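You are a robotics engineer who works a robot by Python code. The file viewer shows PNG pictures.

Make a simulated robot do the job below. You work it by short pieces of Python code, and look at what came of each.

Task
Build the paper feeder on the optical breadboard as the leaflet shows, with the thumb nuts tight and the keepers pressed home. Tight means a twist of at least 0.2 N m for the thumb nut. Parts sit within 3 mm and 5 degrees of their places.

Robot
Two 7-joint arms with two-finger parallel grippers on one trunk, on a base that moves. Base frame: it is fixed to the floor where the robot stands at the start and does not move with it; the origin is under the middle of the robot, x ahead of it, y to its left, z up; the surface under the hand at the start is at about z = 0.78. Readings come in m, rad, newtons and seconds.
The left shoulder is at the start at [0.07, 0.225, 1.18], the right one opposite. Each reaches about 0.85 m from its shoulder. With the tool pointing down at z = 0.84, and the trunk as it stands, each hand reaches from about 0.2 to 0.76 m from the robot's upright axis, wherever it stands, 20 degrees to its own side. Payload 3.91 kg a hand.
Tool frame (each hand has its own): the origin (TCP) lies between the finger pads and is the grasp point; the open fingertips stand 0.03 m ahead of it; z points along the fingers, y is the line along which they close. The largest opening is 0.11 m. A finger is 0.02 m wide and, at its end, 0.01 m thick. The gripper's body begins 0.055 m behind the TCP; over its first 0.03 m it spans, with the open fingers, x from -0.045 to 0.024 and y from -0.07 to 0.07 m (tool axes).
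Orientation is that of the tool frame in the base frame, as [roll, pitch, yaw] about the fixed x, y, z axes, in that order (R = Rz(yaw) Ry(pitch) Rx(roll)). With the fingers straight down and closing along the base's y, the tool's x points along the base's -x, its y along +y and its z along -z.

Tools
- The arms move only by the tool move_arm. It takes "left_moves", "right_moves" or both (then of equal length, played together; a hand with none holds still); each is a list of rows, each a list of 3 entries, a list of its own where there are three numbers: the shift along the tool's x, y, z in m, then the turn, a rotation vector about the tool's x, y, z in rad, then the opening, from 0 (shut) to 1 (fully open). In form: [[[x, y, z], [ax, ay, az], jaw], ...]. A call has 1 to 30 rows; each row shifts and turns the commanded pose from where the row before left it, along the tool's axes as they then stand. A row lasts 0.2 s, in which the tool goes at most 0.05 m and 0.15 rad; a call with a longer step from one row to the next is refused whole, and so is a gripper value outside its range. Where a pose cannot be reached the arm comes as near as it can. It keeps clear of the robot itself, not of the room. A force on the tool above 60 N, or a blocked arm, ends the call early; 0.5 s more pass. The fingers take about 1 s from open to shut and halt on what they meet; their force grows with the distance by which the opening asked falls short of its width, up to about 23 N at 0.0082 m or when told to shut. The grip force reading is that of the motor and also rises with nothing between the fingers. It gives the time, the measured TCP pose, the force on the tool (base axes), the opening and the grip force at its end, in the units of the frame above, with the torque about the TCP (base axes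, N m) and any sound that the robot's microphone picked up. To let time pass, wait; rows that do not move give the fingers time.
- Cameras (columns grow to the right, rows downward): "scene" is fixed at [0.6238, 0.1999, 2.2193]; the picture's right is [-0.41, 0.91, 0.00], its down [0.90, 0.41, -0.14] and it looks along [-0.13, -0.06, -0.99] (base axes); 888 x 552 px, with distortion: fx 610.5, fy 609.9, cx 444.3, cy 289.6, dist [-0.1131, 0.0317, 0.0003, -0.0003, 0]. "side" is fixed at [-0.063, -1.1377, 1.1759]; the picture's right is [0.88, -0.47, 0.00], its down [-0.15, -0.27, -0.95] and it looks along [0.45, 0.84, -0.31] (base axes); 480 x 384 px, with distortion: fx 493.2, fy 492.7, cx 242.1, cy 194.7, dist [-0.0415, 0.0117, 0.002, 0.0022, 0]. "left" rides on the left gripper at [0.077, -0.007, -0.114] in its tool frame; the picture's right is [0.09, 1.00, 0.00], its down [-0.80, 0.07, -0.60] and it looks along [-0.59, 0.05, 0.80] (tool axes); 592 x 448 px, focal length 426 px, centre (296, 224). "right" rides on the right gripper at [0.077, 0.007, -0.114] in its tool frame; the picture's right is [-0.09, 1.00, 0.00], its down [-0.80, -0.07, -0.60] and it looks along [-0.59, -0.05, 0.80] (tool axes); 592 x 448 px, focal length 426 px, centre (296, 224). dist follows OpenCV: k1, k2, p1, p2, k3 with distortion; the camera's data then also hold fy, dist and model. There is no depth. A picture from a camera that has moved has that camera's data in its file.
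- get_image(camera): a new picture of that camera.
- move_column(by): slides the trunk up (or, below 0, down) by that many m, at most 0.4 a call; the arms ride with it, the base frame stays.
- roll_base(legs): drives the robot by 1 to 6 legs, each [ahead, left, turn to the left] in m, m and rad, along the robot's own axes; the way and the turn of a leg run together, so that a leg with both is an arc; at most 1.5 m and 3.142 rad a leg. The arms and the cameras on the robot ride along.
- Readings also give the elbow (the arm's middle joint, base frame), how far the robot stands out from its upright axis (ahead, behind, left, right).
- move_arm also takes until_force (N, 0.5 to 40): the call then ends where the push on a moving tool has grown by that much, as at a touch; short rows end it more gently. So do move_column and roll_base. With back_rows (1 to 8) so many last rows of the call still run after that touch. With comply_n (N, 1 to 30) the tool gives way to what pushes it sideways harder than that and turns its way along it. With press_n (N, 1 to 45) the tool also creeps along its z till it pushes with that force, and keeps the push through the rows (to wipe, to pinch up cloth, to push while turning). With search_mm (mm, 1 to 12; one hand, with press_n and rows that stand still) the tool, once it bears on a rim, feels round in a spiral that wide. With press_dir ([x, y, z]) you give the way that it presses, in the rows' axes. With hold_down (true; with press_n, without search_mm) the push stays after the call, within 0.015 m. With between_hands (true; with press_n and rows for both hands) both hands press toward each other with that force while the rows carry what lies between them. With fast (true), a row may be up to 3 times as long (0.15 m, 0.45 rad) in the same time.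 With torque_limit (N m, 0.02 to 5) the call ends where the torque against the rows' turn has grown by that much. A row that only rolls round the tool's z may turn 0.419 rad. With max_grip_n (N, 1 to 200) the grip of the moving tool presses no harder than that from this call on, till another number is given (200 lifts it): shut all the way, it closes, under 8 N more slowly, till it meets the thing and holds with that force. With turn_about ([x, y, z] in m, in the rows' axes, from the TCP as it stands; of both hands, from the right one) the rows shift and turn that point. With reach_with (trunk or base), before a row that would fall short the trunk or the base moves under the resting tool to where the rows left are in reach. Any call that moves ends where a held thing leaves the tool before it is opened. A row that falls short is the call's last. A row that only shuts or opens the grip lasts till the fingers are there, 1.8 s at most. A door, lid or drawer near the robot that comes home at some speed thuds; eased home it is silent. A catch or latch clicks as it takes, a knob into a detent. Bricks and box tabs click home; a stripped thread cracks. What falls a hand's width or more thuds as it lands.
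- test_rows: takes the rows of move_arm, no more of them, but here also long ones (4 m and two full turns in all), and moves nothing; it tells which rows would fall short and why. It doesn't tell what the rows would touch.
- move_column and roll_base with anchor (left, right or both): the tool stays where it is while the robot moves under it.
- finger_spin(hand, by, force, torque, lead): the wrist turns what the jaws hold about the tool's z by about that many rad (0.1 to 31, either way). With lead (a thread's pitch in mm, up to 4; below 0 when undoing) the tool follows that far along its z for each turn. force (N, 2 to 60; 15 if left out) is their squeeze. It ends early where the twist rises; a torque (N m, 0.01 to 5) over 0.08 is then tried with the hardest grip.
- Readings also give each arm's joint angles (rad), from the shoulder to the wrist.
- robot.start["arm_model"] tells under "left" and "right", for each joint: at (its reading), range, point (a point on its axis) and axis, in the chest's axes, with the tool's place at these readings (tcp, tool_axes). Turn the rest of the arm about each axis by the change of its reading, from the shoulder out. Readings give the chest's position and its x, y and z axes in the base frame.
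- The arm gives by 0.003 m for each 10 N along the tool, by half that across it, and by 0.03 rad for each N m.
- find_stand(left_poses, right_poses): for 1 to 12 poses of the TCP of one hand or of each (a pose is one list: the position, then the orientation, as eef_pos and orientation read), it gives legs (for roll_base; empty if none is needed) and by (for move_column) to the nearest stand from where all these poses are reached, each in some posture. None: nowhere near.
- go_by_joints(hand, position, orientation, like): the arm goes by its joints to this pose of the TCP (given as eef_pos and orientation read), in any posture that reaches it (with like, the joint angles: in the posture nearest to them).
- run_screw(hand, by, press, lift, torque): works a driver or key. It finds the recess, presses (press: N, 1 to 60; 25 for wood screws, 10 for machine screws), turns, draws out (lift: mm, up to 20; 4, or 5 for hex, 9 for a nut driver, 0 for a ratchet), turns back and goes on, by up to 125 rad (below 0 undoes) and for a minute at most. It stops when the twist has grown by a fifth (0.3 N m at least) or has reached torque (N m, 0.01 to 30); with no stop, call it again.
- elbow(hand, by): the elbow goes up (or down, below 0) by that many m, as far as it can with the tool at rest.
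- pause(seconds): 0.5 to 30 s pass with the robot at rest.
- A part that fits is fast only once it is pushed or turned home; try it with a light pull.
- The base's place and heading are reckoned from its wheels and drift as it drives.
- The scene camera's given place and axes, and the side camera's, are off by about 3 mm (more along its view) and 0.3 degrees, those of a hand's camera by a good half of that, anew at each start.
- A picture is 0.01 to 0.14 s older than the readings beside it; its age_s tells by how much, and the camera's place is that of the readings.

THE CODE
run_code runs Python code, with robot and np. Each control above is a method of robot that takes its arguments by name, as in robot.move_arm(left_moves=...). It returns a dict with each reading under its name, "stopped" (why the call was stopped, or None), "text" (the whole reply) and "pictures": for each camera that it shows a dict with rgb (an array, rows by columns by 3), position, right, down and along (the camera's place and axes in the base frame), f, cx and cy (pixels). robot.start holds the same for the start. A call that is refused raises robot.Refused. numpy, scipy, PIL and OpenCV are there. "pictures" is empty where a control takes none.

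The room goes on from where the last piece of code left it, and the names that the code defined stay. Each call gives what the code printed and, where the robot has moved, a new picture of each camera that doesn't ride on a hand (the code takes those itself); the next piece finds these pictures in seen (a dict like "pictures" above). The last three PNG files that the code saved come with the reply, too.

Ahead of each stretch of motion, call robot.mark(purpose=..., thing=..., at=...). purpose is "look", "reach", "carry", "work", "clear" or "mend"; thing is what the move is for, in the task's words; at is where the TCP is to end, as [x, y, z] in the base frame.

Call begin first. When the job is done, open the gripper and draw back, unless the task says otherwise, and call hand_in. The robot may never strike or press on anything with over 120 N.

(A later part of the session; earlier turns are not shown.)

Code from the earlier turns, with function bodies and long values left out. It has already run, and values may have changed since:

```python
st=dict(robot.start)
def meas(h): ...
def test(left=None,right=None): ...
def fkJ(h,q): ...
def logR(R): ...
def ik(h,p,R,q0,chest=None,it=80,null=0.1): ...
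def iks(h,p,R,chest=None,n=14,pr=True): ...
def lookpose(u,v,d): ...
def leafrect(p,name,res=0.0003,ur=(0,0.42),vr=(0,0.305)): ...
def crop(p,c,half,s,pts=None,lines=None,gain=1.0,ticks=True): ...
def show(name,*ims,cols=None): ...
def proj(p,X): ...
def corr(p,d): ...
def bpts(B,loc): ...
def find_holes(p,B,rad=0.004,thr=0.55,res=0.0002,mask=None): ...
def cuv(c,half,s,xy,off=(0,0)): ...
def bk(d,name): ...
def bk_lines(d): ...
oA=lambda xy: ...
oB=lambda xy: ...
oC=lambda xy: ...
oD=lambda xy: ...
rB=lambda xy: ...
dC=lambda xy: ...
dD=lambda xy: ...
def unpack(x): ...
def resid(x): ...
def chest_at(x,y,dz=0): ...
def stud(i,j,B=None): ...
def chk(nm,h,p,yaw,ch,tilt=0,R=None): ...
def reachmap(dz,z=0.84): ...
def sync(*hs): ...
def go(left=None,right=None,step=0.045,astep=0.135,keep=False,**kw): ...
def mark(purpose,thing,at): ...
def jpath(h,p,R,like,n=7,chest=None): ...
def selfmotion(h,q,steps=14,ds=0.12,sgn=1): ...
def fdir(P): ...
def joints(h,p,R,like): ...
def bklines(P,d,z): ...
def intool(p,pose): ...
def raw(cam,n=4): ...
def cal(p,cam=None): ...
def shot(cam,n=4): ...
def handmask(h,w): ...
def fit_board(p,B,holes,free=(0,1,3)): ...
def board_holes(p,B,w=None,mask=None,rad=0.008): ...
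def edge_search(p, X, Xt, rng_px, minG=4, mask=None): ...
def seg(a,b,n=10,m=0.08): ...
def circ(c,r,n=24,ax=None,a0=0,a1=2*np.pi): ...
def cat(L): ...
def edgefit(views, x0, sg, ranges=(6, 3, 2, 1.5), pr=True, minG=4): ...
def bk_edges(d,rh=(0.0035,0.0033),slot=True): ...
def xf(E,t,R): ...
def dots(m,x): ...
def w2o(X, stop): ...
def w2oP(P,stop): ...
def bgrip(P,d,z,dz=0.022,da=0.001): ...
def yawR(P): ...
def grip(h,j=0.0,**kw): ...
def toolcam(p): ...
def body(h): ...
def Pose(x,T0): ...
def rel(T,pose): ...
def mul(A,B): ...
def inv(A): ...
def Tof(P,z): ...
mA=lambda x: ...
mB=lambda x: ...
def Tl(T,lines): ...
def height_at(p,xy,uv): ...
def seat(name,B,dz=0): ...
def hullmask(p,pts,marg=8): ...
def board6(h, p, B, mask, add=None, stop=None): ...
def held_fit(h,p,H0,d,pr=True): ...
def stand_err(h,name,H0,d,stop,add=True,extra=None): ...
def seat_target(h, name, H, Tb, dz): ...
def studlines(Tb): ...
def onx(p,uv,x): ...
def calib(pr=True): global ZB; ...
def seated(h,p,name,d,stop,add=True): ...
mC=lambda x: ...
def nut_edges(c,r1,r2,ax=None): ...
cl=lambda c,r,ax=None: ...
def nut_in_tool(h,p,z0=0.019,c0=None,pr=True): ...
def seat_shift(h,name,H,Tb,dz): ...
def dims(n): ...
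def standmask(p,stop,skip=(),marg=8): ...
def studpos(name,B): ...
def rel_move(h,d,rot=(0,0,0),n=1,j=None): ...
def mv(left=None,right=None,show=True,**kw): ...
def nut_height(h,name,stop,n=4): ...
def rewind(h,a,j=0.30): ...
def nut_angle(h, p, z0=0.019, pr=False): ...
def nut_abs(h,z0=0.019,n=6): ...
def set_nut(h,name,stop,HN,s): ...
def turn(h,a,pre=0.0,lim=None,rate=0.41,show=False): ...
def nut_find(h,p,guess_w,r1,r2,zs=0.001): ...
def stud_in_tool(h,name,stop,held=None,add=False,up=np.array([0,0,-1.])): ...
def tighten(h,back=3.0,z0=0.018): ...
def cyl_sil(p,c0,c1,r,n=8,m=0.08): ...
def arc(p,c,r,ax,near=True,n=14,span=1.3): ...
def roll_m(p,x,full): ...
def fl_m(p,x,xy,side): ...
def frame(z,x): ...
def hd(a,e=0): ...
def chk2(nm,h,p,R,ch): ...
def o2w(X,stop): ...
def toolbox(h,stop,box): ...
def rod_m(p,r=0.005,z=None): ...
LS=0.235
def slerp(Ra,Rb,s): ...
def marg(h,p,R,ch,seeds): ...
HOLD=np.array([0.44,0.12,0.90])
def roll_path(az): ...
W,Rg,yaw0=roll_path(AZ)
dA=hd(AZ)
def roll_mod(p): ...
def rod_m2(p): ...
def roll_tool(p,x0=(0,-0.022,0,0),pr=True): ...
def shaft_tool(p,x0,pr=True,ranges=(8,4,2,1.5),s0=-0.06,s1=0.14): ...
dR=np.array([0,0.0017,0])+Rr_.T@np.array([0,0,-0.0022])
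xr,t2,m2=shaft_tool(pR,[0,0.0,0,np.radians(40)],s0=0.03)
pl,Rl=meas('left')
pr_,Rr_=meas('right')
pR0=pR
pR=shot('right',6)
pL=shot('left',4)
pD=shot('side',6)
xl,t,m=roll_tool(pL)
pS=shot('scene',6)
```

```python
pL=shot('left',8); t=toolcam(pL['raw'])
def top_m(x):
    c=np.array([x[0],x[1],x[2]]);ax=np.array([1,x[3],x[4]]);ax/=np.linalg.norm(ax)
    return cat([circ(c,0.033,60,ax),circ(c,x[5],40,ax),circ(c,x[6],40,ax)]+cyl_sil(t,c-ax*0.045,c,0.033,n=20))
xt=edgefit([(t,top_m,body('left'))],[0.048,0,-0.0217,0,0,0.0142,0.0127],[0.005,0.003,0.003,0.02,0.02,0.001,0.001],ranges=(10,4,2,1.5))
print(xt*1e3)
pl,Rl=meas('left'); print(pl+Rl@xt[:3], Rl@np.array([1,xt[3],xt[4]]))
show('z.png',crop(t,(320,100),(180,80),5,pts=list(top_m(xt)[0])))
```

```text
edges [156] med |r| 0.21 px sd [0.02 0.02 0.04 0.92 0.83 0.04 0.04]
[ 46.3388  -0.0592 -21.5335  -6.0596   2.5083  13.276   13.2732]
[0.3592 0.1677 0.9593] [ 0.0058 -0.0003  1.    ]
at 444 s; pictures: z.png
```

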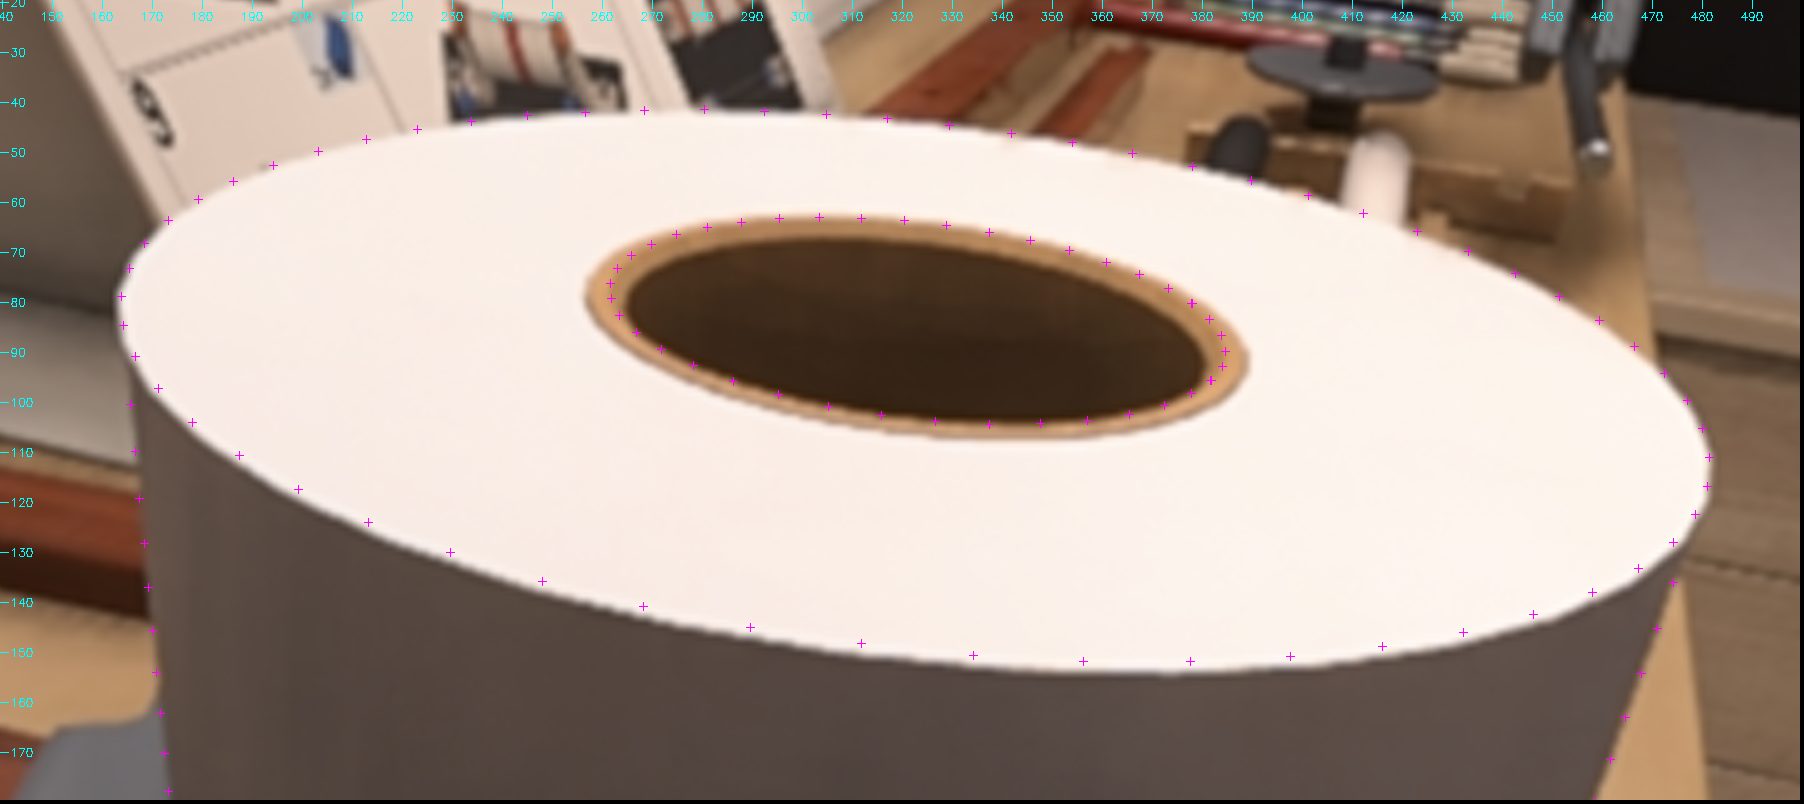

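```python
RC=pl+Rl@xt[:3]; RC[2]-=0.090
Rg2=Rl.copy()
mark('mend','paper roll',RC-dA*0.002)
r=go(left=[(pl,Rg,0.66),(pl,Rg,0.70),(RC-dA*0.002,Rg,0.70,0.02)])
pL=shot('left',4)
xl,t,m=roll_tool(pL,(0,0.002,0,0)); print(xl*1e3)
show('z.png',crop(t,(340,140),(200,140),2.3,pts=list(m(xl)[0])))
```

```text
t=445.8 stopped=None
  left [0.3619 0.1696 0.866 ] err mm [ 3.3  0.  -3.3] deg [ 0.03  0.03 -0.39] F [0.0, -0.2, 0.0] M [0.01, -0.01, -0.02] w 0.0768 gf 0.0 q [ 0.82  1.19 -2.12  1.72  0.79  0.82 -2.17]
  right [ 0.3431 -0.5372  0.8741] err mm [ 0.1 -0.1  0. ] deg [0. 0. 0.] F [0.1, 1.2, -2.2] M [-0.12, 0.0, 0.0] w 0.0091 gf 23.3 q [ 1.6   1.39 -2.28  1.06 -1.31  0.96 -0.54]
  > left joints allow a turn about the tool's z of: [0.873, -5.411]
edges [62] med |r| 0.20 px sd [0.05 0.17 1.22 4.17]
[2.1216 0.6744 3.6579 8.328 ]
at 446 s; pictures: scene, side, z.png
```

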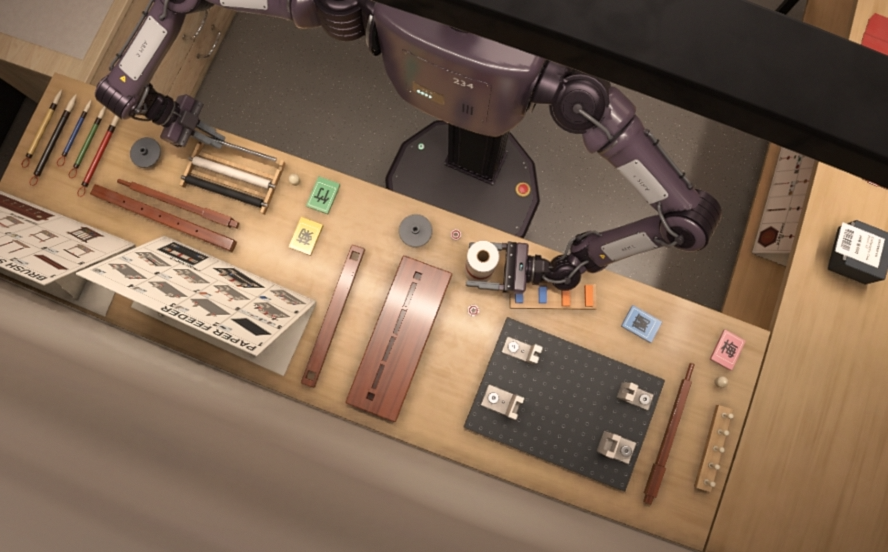

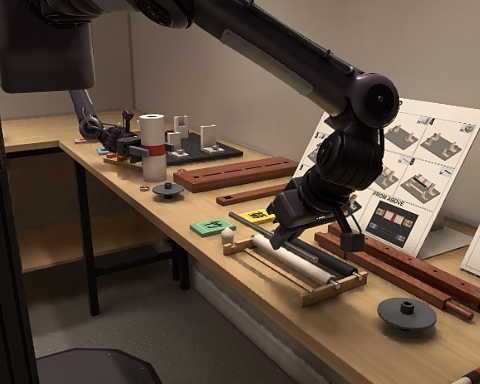

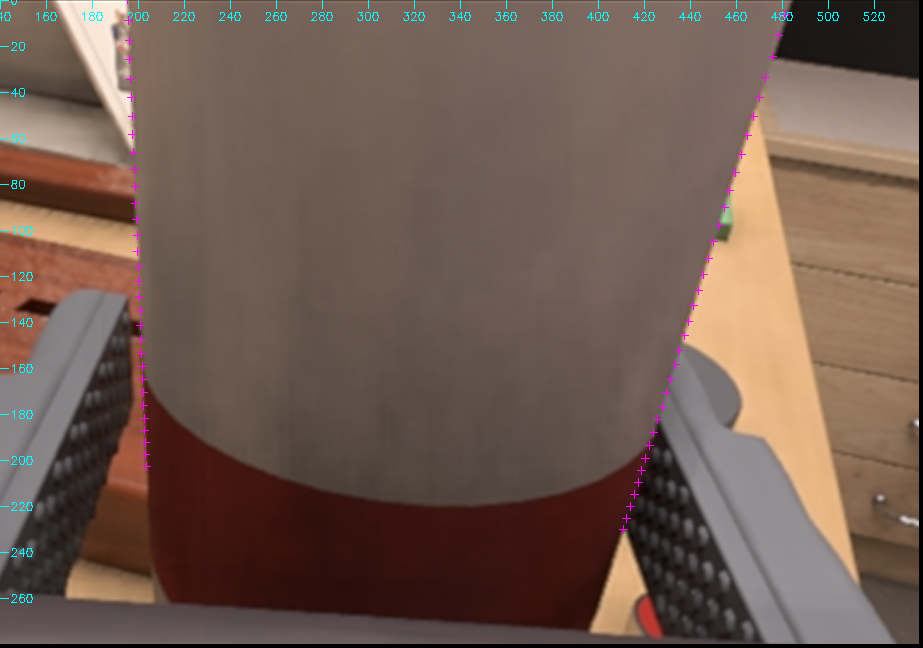

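```python
BH=0.0147
def roll_tool(p,x0=(0,0,0,0,0),pr=True,ranges=(14,6,3,1.5)):
    t=toolcam(p['raw'])
    def m(x):
        a=np.array(x[:3]);d=np.array([1,x[3],x[4]]);d/=np.linalg.norm(d)
        u=np.array([0,1.,0]);u-=d*(u@d);u/=np.linalg.norm(u);w=np.cross(u,d)
        th=np.linspace(-1.2,1.2,24)[:,None];f=lambda t_:a+d*BH+0.033*(np.cos(t_)*w+np.sin(t_)*u)
        return cat(cyl_sil(t,a+d*0.005,a+d*0.075,0.033,n=40,m=0.02)+[(f(th),f(th+0.02))])
    x=edgefit([(t,m,body('left'))],x0,[0.005,0.005,0.005,0.03,0.05],ranges=ranges,pr=pr)
    return x,t,m
xl,t,m=roll_tool(pL,(0.003,0.002,0.0007,0,0)); print(xl*1e3)
r=mv(left=rel_move('left',[xl[0],xl[1],0],n=2,j=0.66)+[[[0,0,0],[0,0,0],0.0]])
pL=shot('left',4); xl,t,m=roll_tool(pL); print(xl*1e3)
r=mv(left=rel_move('left',[0.012,0,0],n=4,j=0.0)+rel_move('left',[0,0,0],n=3,j=0.0))
print(st.get('left_mean force'))
pL=shot('left',4); xl,t,m=roll_tool(pL); print(xl*1e3)
show('z.png',crop(t,(340,140),(200,140),2.3,pts=list(m(xl)[0])))
```

```text
edges [83] med |r| 0.21 px sd [0.08 0.06 0.14 1.66 3.69]
[2.6361 2.1464 0.739  3.2357 6.1537]
t=447.3 stopped=None
  left [0.358  0.1697 0.8696] err mm [-1.9  0.8  1. ] deg [-0.07 -0.01  0.17] F [0.9, 0.3, 1.9] M [-0.04, -0.04, 0.0] w 0.0643 gf 23.2 q [ 0.82  1.2  -2.12  1.74  0.79  0.81 -2.18]
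  right [ 0.3432 -0.5371  0.874 ] err mm [ 0.1  0.1 -0.1] deg [0. 0. 0.] F [0.1, -0.8, -1.6] M [-0.06, 0.0, 0.0] w 0.0091 gf 22.9 q [ 1.6   1.39 -2.28  1.06 -1.31  0.96 -0.54]
  > left joints allow a turn about the tool's z of: [0.873, -5.411]
edges [81] med |r| 0.20 px sd [0.07 0.06 0.13 1.4  3.25]
[-0.0623  0.067   0.8528  2.7698 13.8113]
t=448.8 stopped=None
  left [0.3579 0.1694 0.882 ] err mm [-0.1 -0.3  0.4] deg [ 0.01  0.14 -0.23] F [-0.2, 0.0, -1.7] M [0.0, 0.02, 0.01] w 0.0643 gf 22.9 q [ 0.85  1.24 -2.13  1.79  0.75  0.81 -2.2 ]
  right [ 0.3432 -0.5372  0.8741] err mm [ 0.  -0.1  0.1] deg [0. 0. 0.] F [-1.3, -0.1, -1.4] M [-0.04, -0.03, 0.0] w 0.0091 gf 22.8 q [ 1.6   1.39 -2.28  1.06 -1.31  0.96 -0.54]
  > left joints allow a turn about the tool's z of: [0.873, -5.411]
[0.01, 0.04, -2.14]
edges [81] med |r| 0.22 px sd [0.07 0.05 0.13 1.39 3.32]
[-0.0323  0.026   0.9542  3.8638 11.0941]
at 449 s; pictures: scene, side, z.png
```

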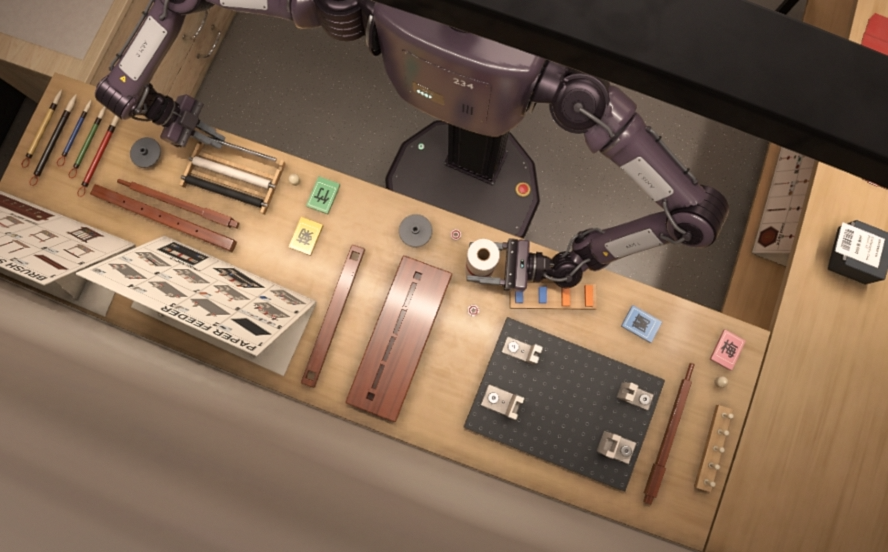

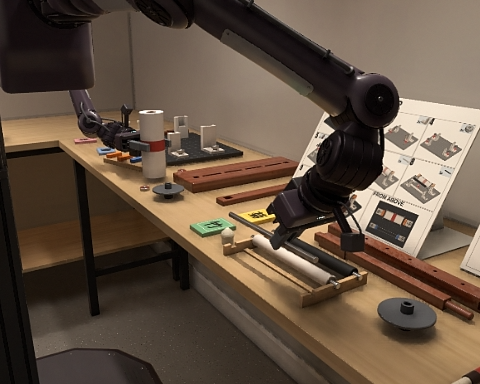

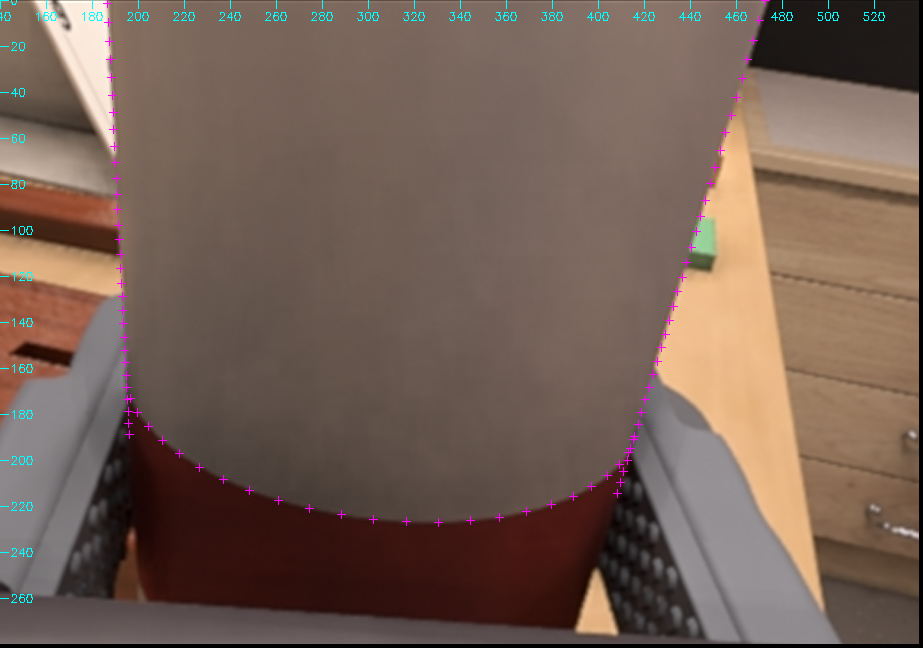

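```python
def Lhold(axaz,side=1,dip=0,el=0):
    # roll axis along hd(axaz); camera toward +axis (side=1) or -axis; tool points across the axis, dipped below level by dip; el: axis pitch
    d=hd(axaz,el); z=hd(axaz-90); z=z-d*(z@d); z/=np.linalg.norm(z); up=np.cross(z,d); 
    z=z*np.cos(np.radians(dip))-up*np.sin(np.radians(dip))
    return frame(z,side*d)
c40,s40=np.cos(np.radians(40)),np.sin(np.radians(40))
def Rshaft(d,u): return frame(s40*d-c40*u,-c40*d-s40*u)
AXZ=75; dX=hd(AXZ); C1=np.array([0.53,0.10,0.95])
RL1=Lhold(AXZ); RR1=Rshaft(dX,hd(AXZ+90)); print(RL1,RR1)
M1=C1-0.09*dX
TIP_T=np.array([0,0,0.02])+0.1455*np.array([-c40,0,s40])
def tcp_for_tip(X,R): return X-R@TIP_T
sync(); pl,Rl=meas('left'); pr_,Rr_=meas('right')
pre=tcp_for_tip(M1-0.03*dX,RR1); fin=tcp_for_tip(M1+0.126*dX,RR1); print(pre,fin)
WL=[(pl+[0.02,-0.005,0.05],slerp(Rl,RL1,0.1),0),(C1,RL1,0)]
WR=[(pr_+[0.02,0.08,0.06],slerp(Rr_,RR1,0.2),0),(pre,RR1,0)]
test(left=WL,right=WR+[(fin,RR1,0),(fin+dX*0.0-dX*0.08,RR1,0)])
ch=st['chest position']
chk2('L','left',C1,RL1,ch); chk2('R','right',pre,RR1,ch); chk2('R','right',fin,RR1,ch)
ch2=chest_at(0.03,0.25,0.07)
for side in (1,-1):
    for dip in (0,25,45):
        chk2('side %d dip %d'%(side,dip),'left',np.array([0.615,0.246,0.88]),Lhold(92,side,dip),ch2)
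```

```text
[[ 0.2588 -0.      0.9659]
 [ 0.9659  0.     -0.2588]
 [ 0.      1.      0.    ]] [[ 0.4226  0.      0.9063]
 [-0.9063  0.      0.4226]
 [ 0.     -1.      0.    ]]
[ 0.4432 -0.1649  0.95  ] [ 0.4835 -0.0142  0.95  ]
every row is in reach
L [0.53 0.1  0.95]
   q [ 0.13  0.76 -1.08  1.95  0.82 -0.18 -1.08] margin 0.56 elbow [0.14 0.41 1.02]
   q [-0.23  0.48 -0.58  1.98  0.42 -0.05 -1.31] margin 0.53 elbow [0.05 0.34 0.98]
R [ 0.443 -0.165  0.95 ]
   q [-0.03  1.12 -1.15  2.14  0.86  0.05 -0.95] margin 0.37 elbow [ 0.1 -0.5  1.1]
   q [-0.46  0.93 -0.59  2.16  0.54  0.13 -1.08] margin 0.35 elbow [ 0.03 -0.47  1.07]
   q [-0.71  0.36 -0.06  2.18 -0.15  0.17 -1.37] margin 0.34 elbow [-0.07 -0.34  1.02]
R [ 0.484 -0.014  0.95 ]
   q [ 0.07  0.57 -1.12  1.97  0.71 -0.12 -1.28] margin 0.55 elbow [ 0.12 -0.38  0.99]
side 1 dip 0 [0.615 0.246 0.88 ]
   q [ 0.23 -0.03 -0.95  1.19  0.95 -0.01 -1.29] margin 0.37 elbow [0.18 0.45 0.96]
side 1 dip 25 [0.615 0.246 0.88 ]
   q [ 0.97  0.32 -1.81  1.48  0.6  -1.17 -0.31] margin 0.72 elbow [0.33 0.55 1.08]
   q [ 0.4   0.13 -1.12  1.43  0.89 -0.75 -1.22] margin 0.54 elbow [0.22 0.5  0.98]
side 1 dip 45 [0.615 0.246 0.88 ]
   q [ 0.95  0.33 -1.38  1.49 -0.57 -1.15  0.36] margin 0.73 elbow [0.34 0.55 1.09]
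   q [ 0.66  0.29 -1.14  1.52  0.01 -1.23 -0.4 ] margin 0.69 elbow [0.28 0.54 1.02]
   q [ 0.49  0.17 -1.01  1.5   0.46 -1.18 -0.96] margin 0.57 elbow [0.25 0.51 0.99]
side -1 dip 0 [0.615 0.246 0.88 ]
   q [ 0.2  -0.05 -0.9   1.2   0.92  0.02  1.82] margin 0.35 elbow [0.17 0.44 0.96]
   q [ 1.38 -0.12 -2.51  1.3  -0.4  -1.53 -1.8 ] margin 0.05 elbow [0.39 0.42 1.18]
side -1 dip 25 [0.615 0.246 0.88 ]
   q [ 0.36  0.11 -1.06  1.43  0.88 -0.71  1.87] margin 0.51 elbow [0.21 0.49 0.97]
   q [ 1.4   0.16 -2.14  1.49 -0.44 -1.21 -2.14] margin 0.42 elbow [0.39 0.5  1.19]
side -1 dip 45 [0.615 0.246 0.88 ]
   q [ 1.29  0.25 -1.76  1.44 -0.84 -0.95 -2.19] margin 0.62 elbow [0.38 0.53 1.17]
   q [ 0.42  0.09 -0.93  1.48  0.62 -1.14  1.94] margin 0.49 elbow [0.23 0.48 0.98]
at 449 s; pictures: scene, side
```

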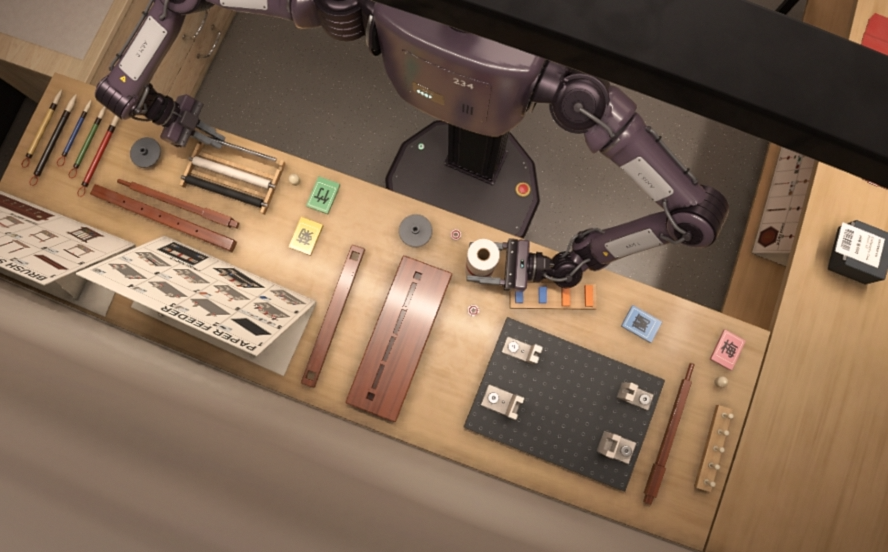

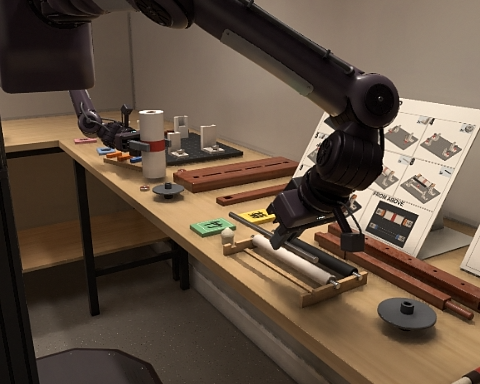

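```python
mark('carry','shaft into the paper roll',fin)
r=go(left=WL,right=WR,step=0.04,astep=0.12)
pR=shot('right',6); pL=shot('left',4); pD=shot('side',8); pS=shot('scene',8)
xl,t,m=roll_tool(pL); print(xl*1e3)
def roll_world(xl):
    pl,Rl=meas('left'); d=np.array([1,xl[3],xl[4]]);d/=np.linalg.norm(d); return pl+Rl@xl[:3],Rl@d
def roll_lines(c,d,L=0.09):
    return [circ(c+s*L*d,rr,40,d)[0][list(range(40))+[0]] for s in(1,-1) for rr in(0.033,0.0125)]
c,d=roll_world(xl); print(c,d)
pr_,Rr_=meas('right'); tip=pr_+Rr_@TIP_T; dS=Rr_@np.array([-c40,0,s40]); print(tip,dS)
sl=(np.array([tip,tip-dS*LS]),(255,0,255))
cw=o2w(c,3)
lnw=[o2w(a,3) for a in roll_lines(c,d)]+[(o2w(sl[0],3),sl[1])]
show('z.png',crop(pR,(296,140),(200,140),2.3,lines=roll_lines(c,d)+[sl]),crop(pD,proj(pD,o2w(tip,3)),(70,50),6.5,lines=lnw),crop(pS,proj(pS,o2w(tip,3)),(110,70),5,lines=lnw),cols=2)
```

```text
t=452.6 stopped=None
  left [0.532  0.0989 0.9486] err mm [ 2.  -1.1 -1.4] deg [-0.22  0.07  0.11] F [0.3, 0.3, -3.5] M [0.03, 0.01, 0.01] w 0.0643 gf 23.0 q [ 0.56  0.81 -1.62  1.91  1.1  -0.32 -0.93]
  right [ 0.4452 -0.1663  0.9497] err mm [ 2.  -1.4 -0.3] deg [ 0.13  0.13 -0.32] F [0.6, -0.3, -0.9] M [-0.03, 0.03, 0.0] w 0.0091 gf 22.6 q [ 0.88  1.08 -2.23  2.09  1.31 -0.11 -0.81]
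  > left joints allow a turn about the tool's z of: [2.094, -4.712]
  > right joints allow a turn about the tool's z of: [3.84, -2.094]
edges [85] med |r| 0.13 px sd [0.06 0.04 0.11 1.16 2.87]
[ 0.0905  0.0808  0.7491  4.0708 11.5319]
[0.5327 0.0988 0.9487] [0.268  0.9634 0.0001]
[ 0.5018 -0.0176  0.9499] [0.2642 0.9645 0.0015]
at 453 s; pictures: scene, side, z.png
```

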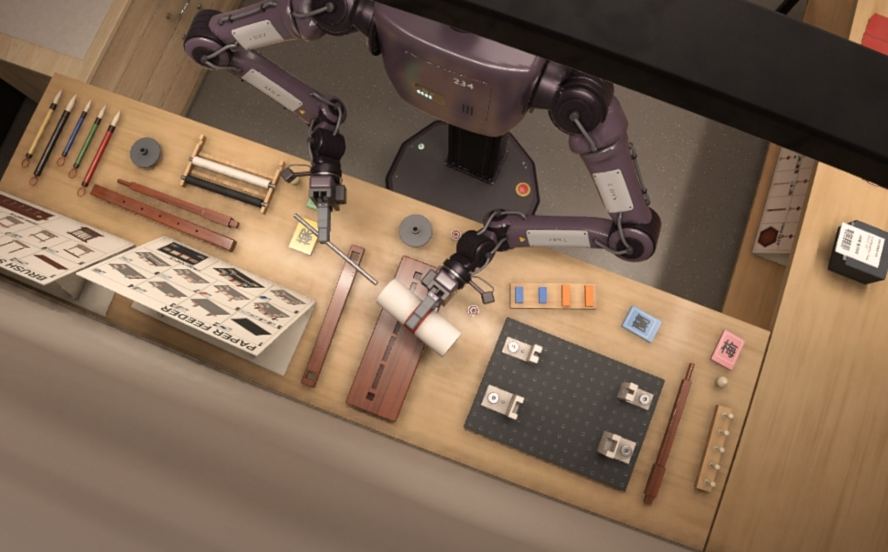

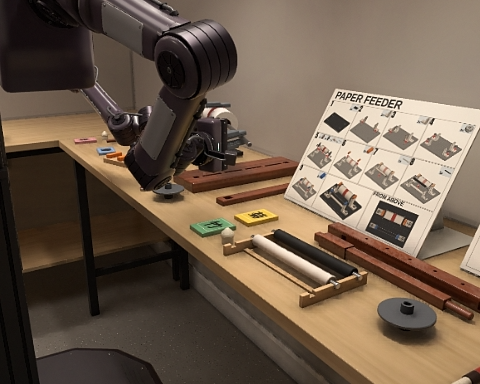

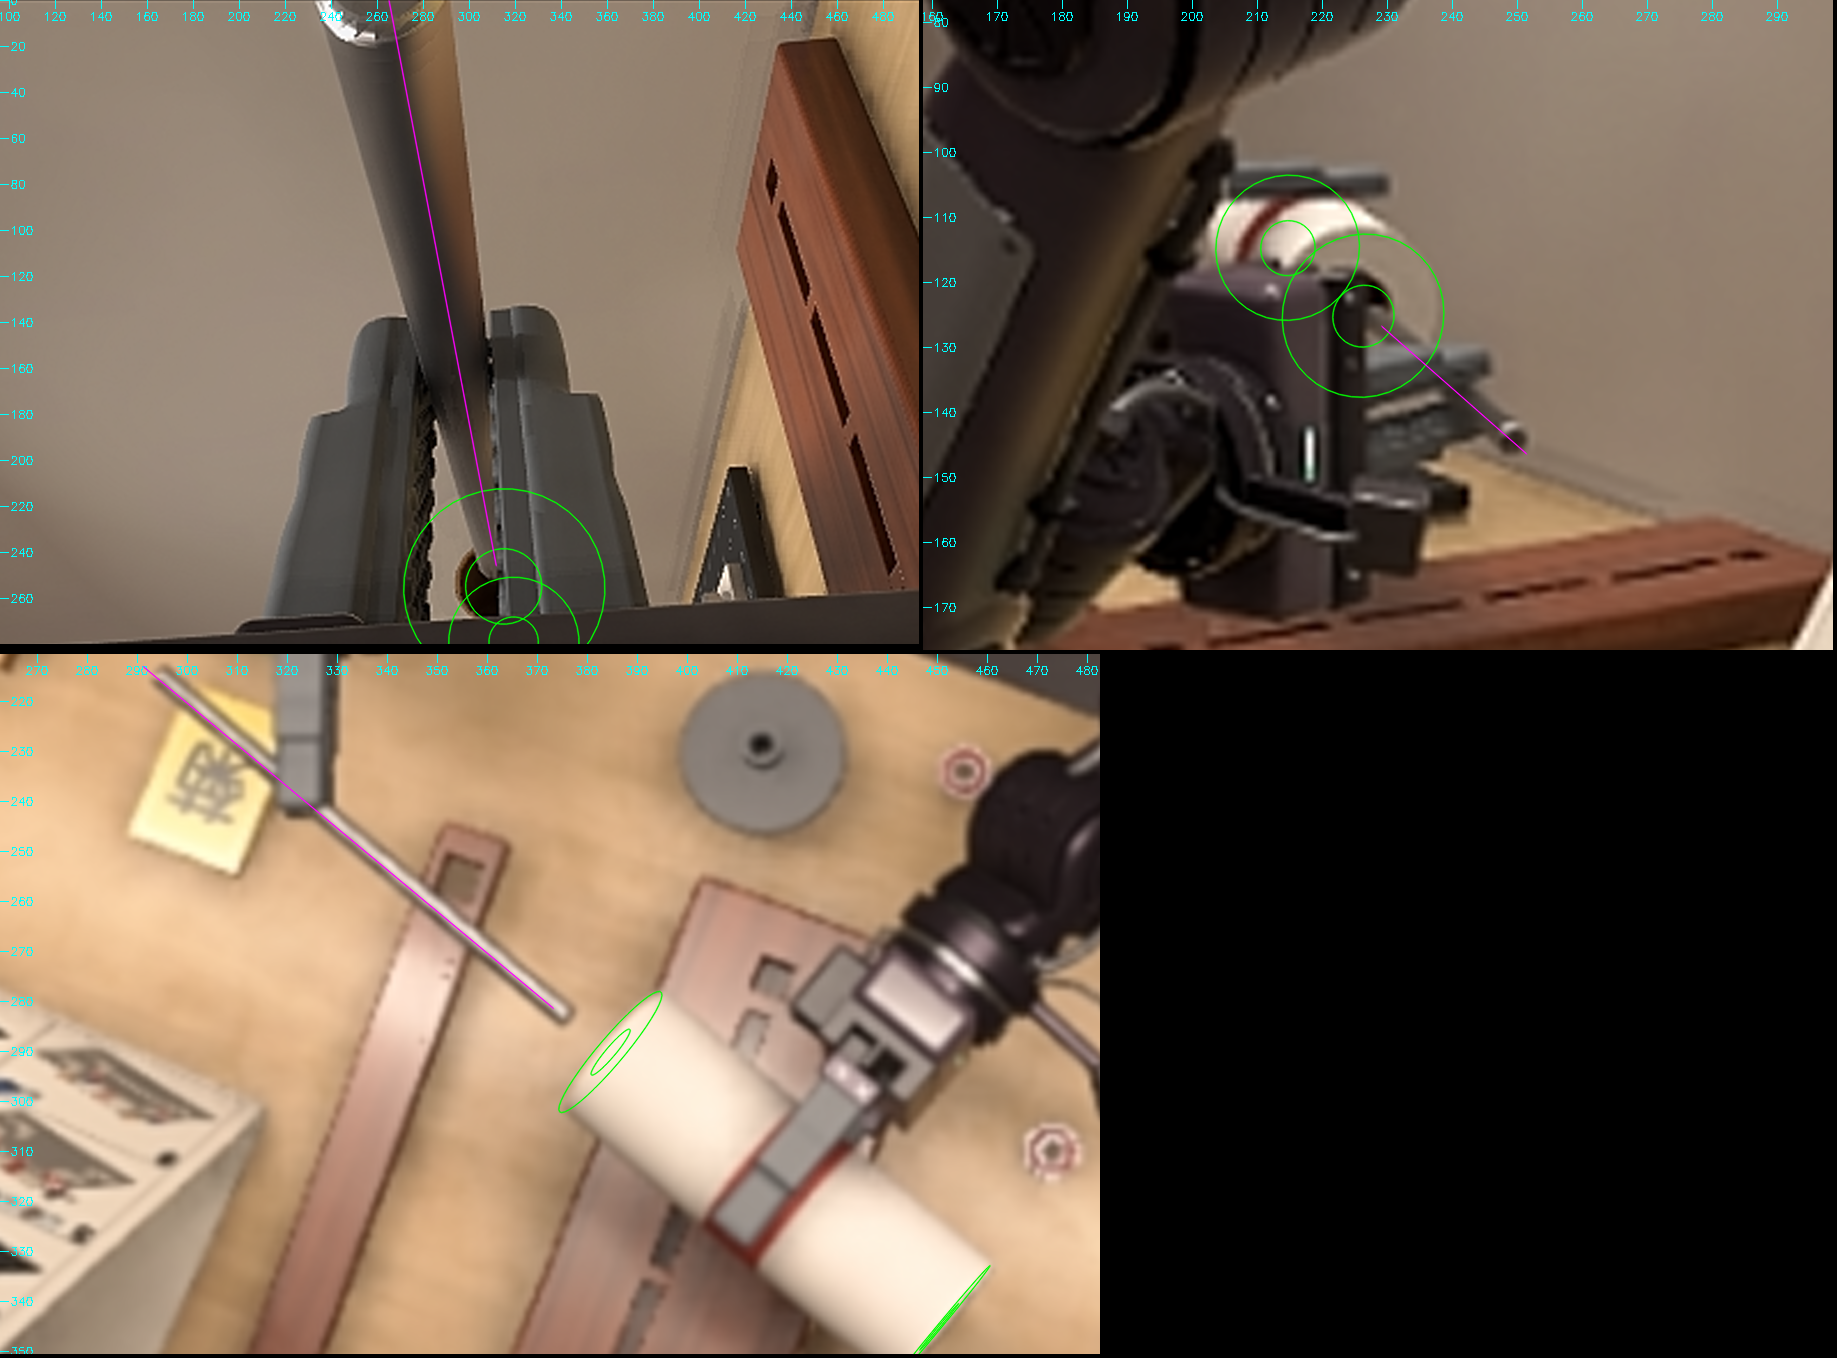

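```python
xl0=xl.copy()
Mo=c-0.09*d
G_T=np.array([0,0,0.02])
def tcpG(X,R): return X-R@G_T
Rr1=Rr_
r=go(right=[(tcpG(Mo-d*0.14+[0,0,-0.002],Rr1),Rr1,0,0.015),(tcpG(Mo-d*0.035+[0,0,-0.004],Rr1),Rr1,0,0.025),(tcpG(Mo-d*0.018+[0,0,-0.0055],Rr1),Rr1,0,0.009),(tcpG(Mo-d*0.018+[0,0,-0.009],Rr1),Rr1,0,0.002)])
pR=shot('right',6); pL=shot('left',4); pD=shot('side',8); pS=shot('scene',8)
xl,t,m=roll_tool(pL); print(xl*1e3)
c,d=roll_world(xl); print(c,d)
pr_,Rr_=meas('right'); print('G rel mouth',np.round((pr_+Rr_@G_T-(c-0.09*d))*1e3,1))
show('z.png',crop(pR,(296,140),(200,140),2.3,lines=roll_lines(c,d)),crop(pD,proj(pD,o2w(c-0.09*d,3)),(70,50),6.5),crop(pS,proj(pS,o2w(c-0.09*d,3)),(70,50),7),cols=2)
```

```text
t=455.5 stopped=None
  left [0.5318 0.1003 0.9483] err mm [-0.2  1.4 -0.3] deg [ 0.08 -0.14  0.  ] F [0.9, -0.3, -3.6] M [-0.02, 0.0, 0.02] w 0.0643 gf 22.5 q [ 0.57  0.82 -1.62  1.93  1.1  -0.34 -0.94]
  right [ 0.4839 -0.0115  0.9412] err mm [-1.7  2.1  1.5] deg [ 0.05 -0.1   0.11] F [0.2, -1.1, 0.4] M [0.05, -0.03, 0.04] w 0.0091 gf 23.4 q [ 0.66  0.63 -1.85  1.91  1.2  -0.35 -1.03]
  > right joints allow a turn about the tool's z of: [4.712, -2.094]
edges [85] med |r| 0.13 px sd [0.06 0.04 0.11 1.12 2.71]
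[ 0.1093  0.0726  0.7544  3.6252 10.8397]
[0.5326 0.1002 0.9484] [0.2673 0.9636 0.0016]
G rel mouth [ -6.4 -16.6  -7. ]
at 455 s; pictures: scene, side, z.png
```

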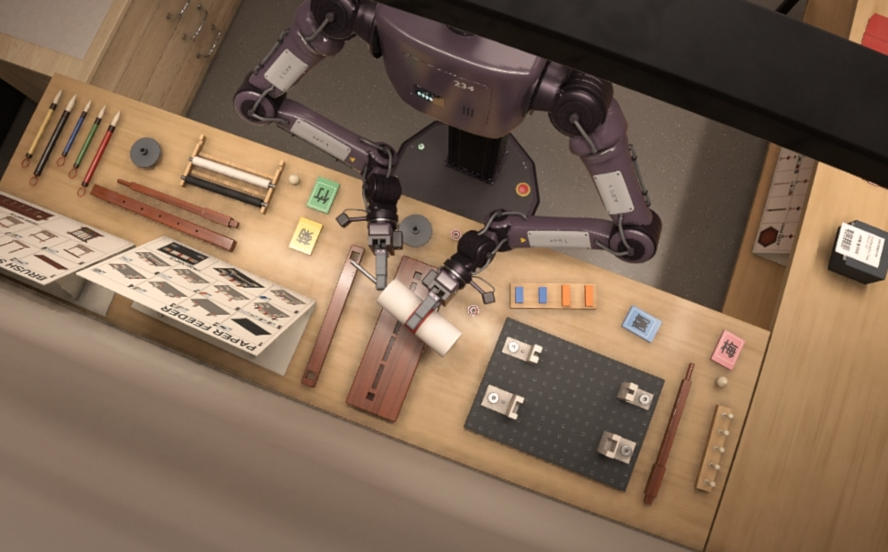

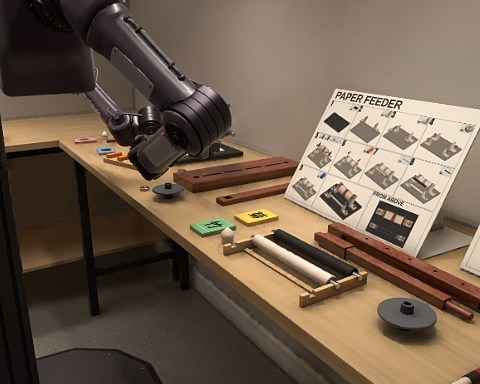

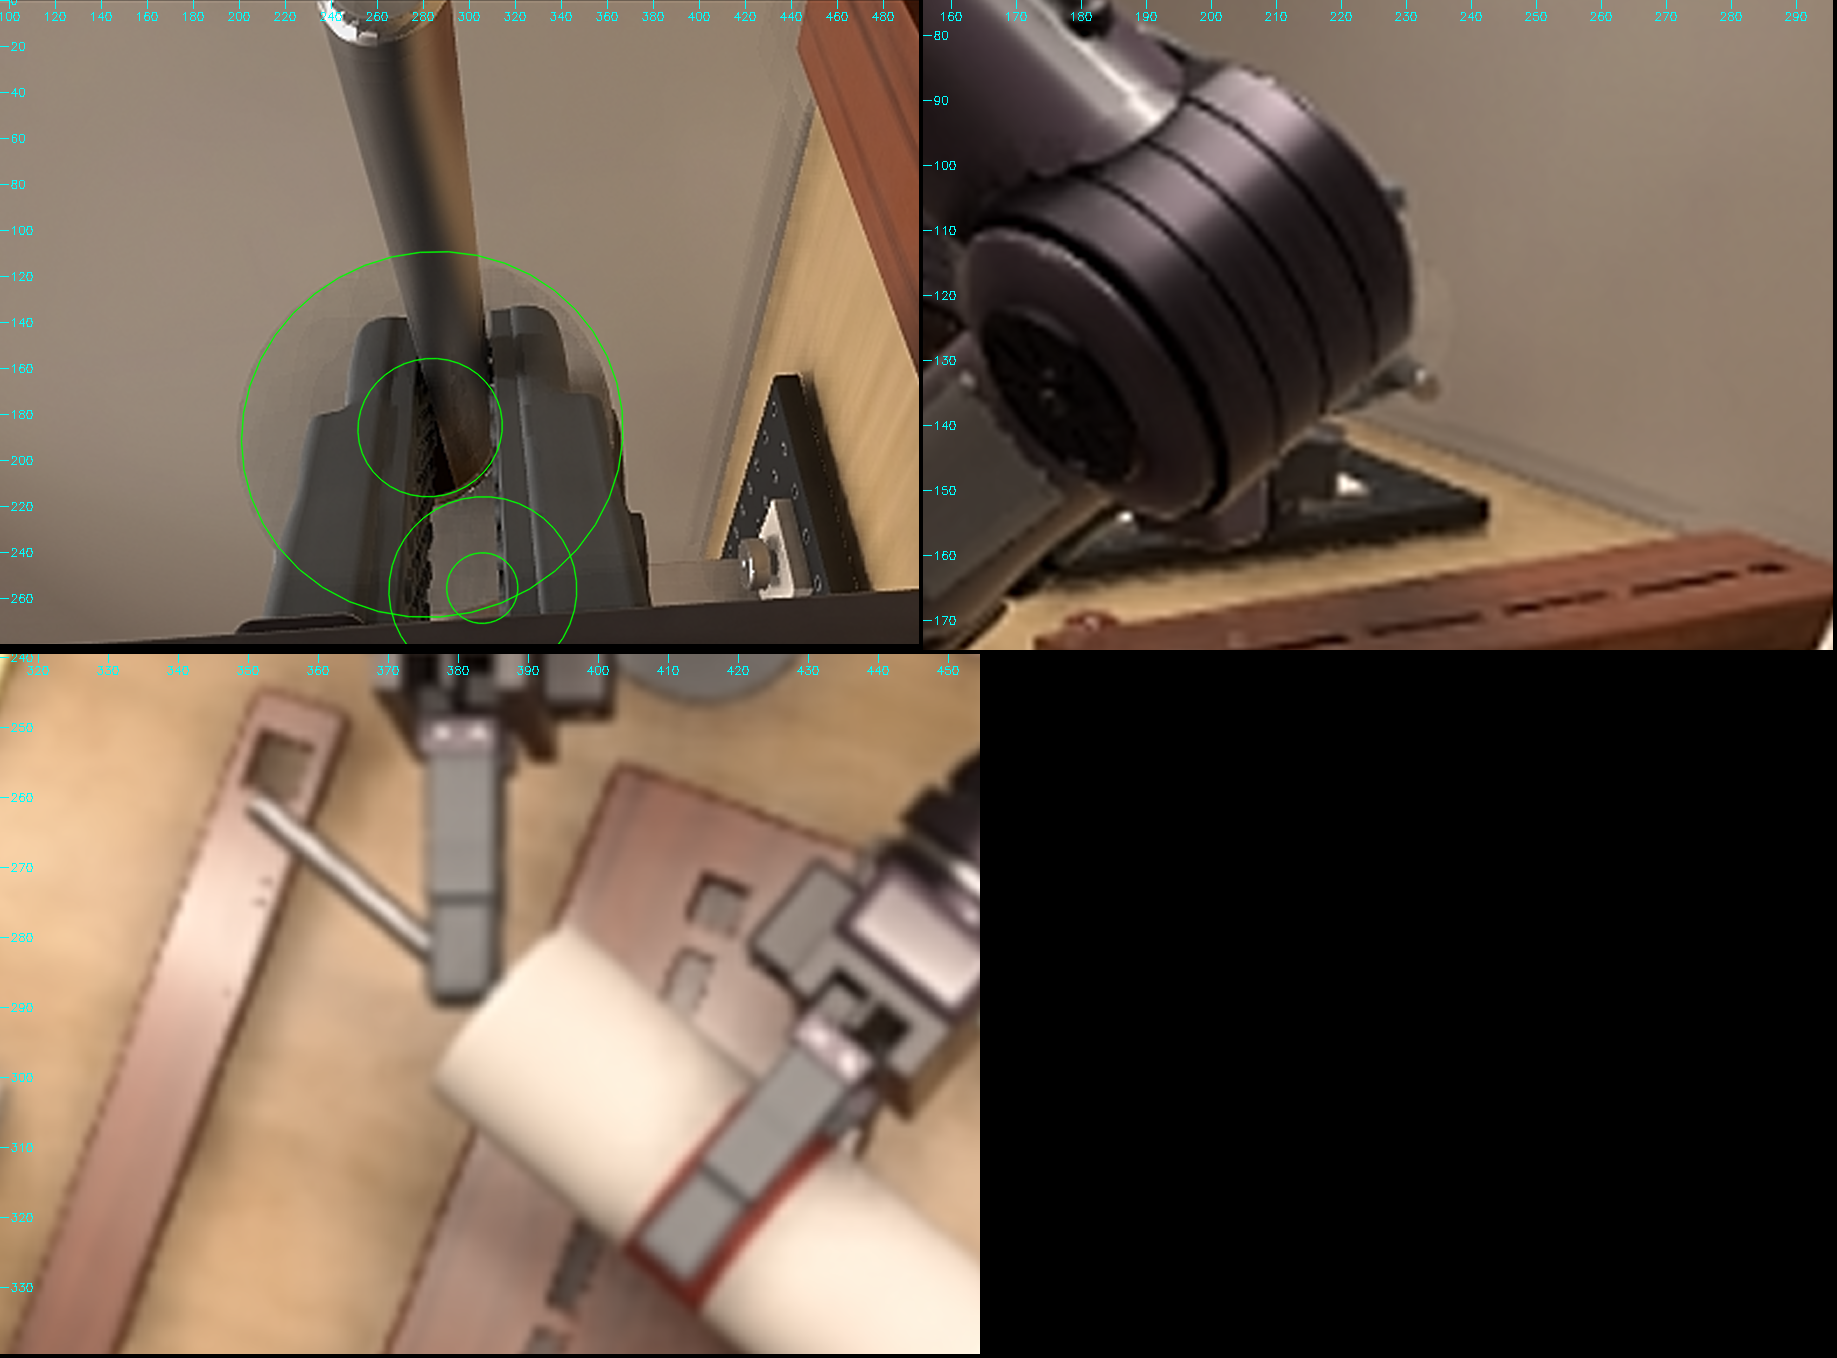

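```python
r=mv(right=rel_move('right',[0,0,0],n=3,j=0.16)[-1:]+rel_move('right',[0,0,0],n=2,j=0.16)[-1:]*2)
pR=shot('right',6); pL=shot('left',4); pS=shot('scene',8)
xl,t,m=roll_tool(pL); print(xl*1e3)
c,d=roll_world(xl); print(c,d)
print(st.get('left_mean force'),st.get('right_mean force'))
show('z.png',crop(pR,(296,140),(200,140),2.3,lines=roll_lines(c,d)),crop(pS,proj(pS,o2w(c-0.09*d,3)),(70,50),7),cols=2)
```

```text
t=457.0 stopped=None
  left [0.5319 0.1003 0.9484] err mm [0.1 0.  0.1] deg [ 0.18  0.01 -0.11] F [-0.1, -0.3, -4.1] M [0.1, -0.05, 0.0] w 0.0643 gf 23.1 q [ 0.57  0.82 -1.62  1.93  1.1  -0.34 -0.94]
  right [ 0.4828 -0.0115  0.9398] err mm [-1.1  0.  -1.4] deg [-0.39 -0.24  0.  ] F [0.7, -0.2, 0.0] M [-0.01, -0.04, 0.01] w 0.0174 gf 0.3 q [ 0.68  0.63 -1.87  1.91  1.21 -0.36 -1.03]
  > right joints allow a turn about the tool's z of: [4.712, -2.094]
edges [85] med |r| 0.13 px sd [0.06 0.05 0.11 1.16 2.78]
[ 0.0941  0.0678  0.7506  3.6564 11.2377]
[0.5326 0.1002 0.9485] [0.2696 0.9629 0.0047]
[0.07, 0.15, -3.88] [-0.1, -0.05, 0.1]
at 457 s; pictures: scene, side, z.png
```

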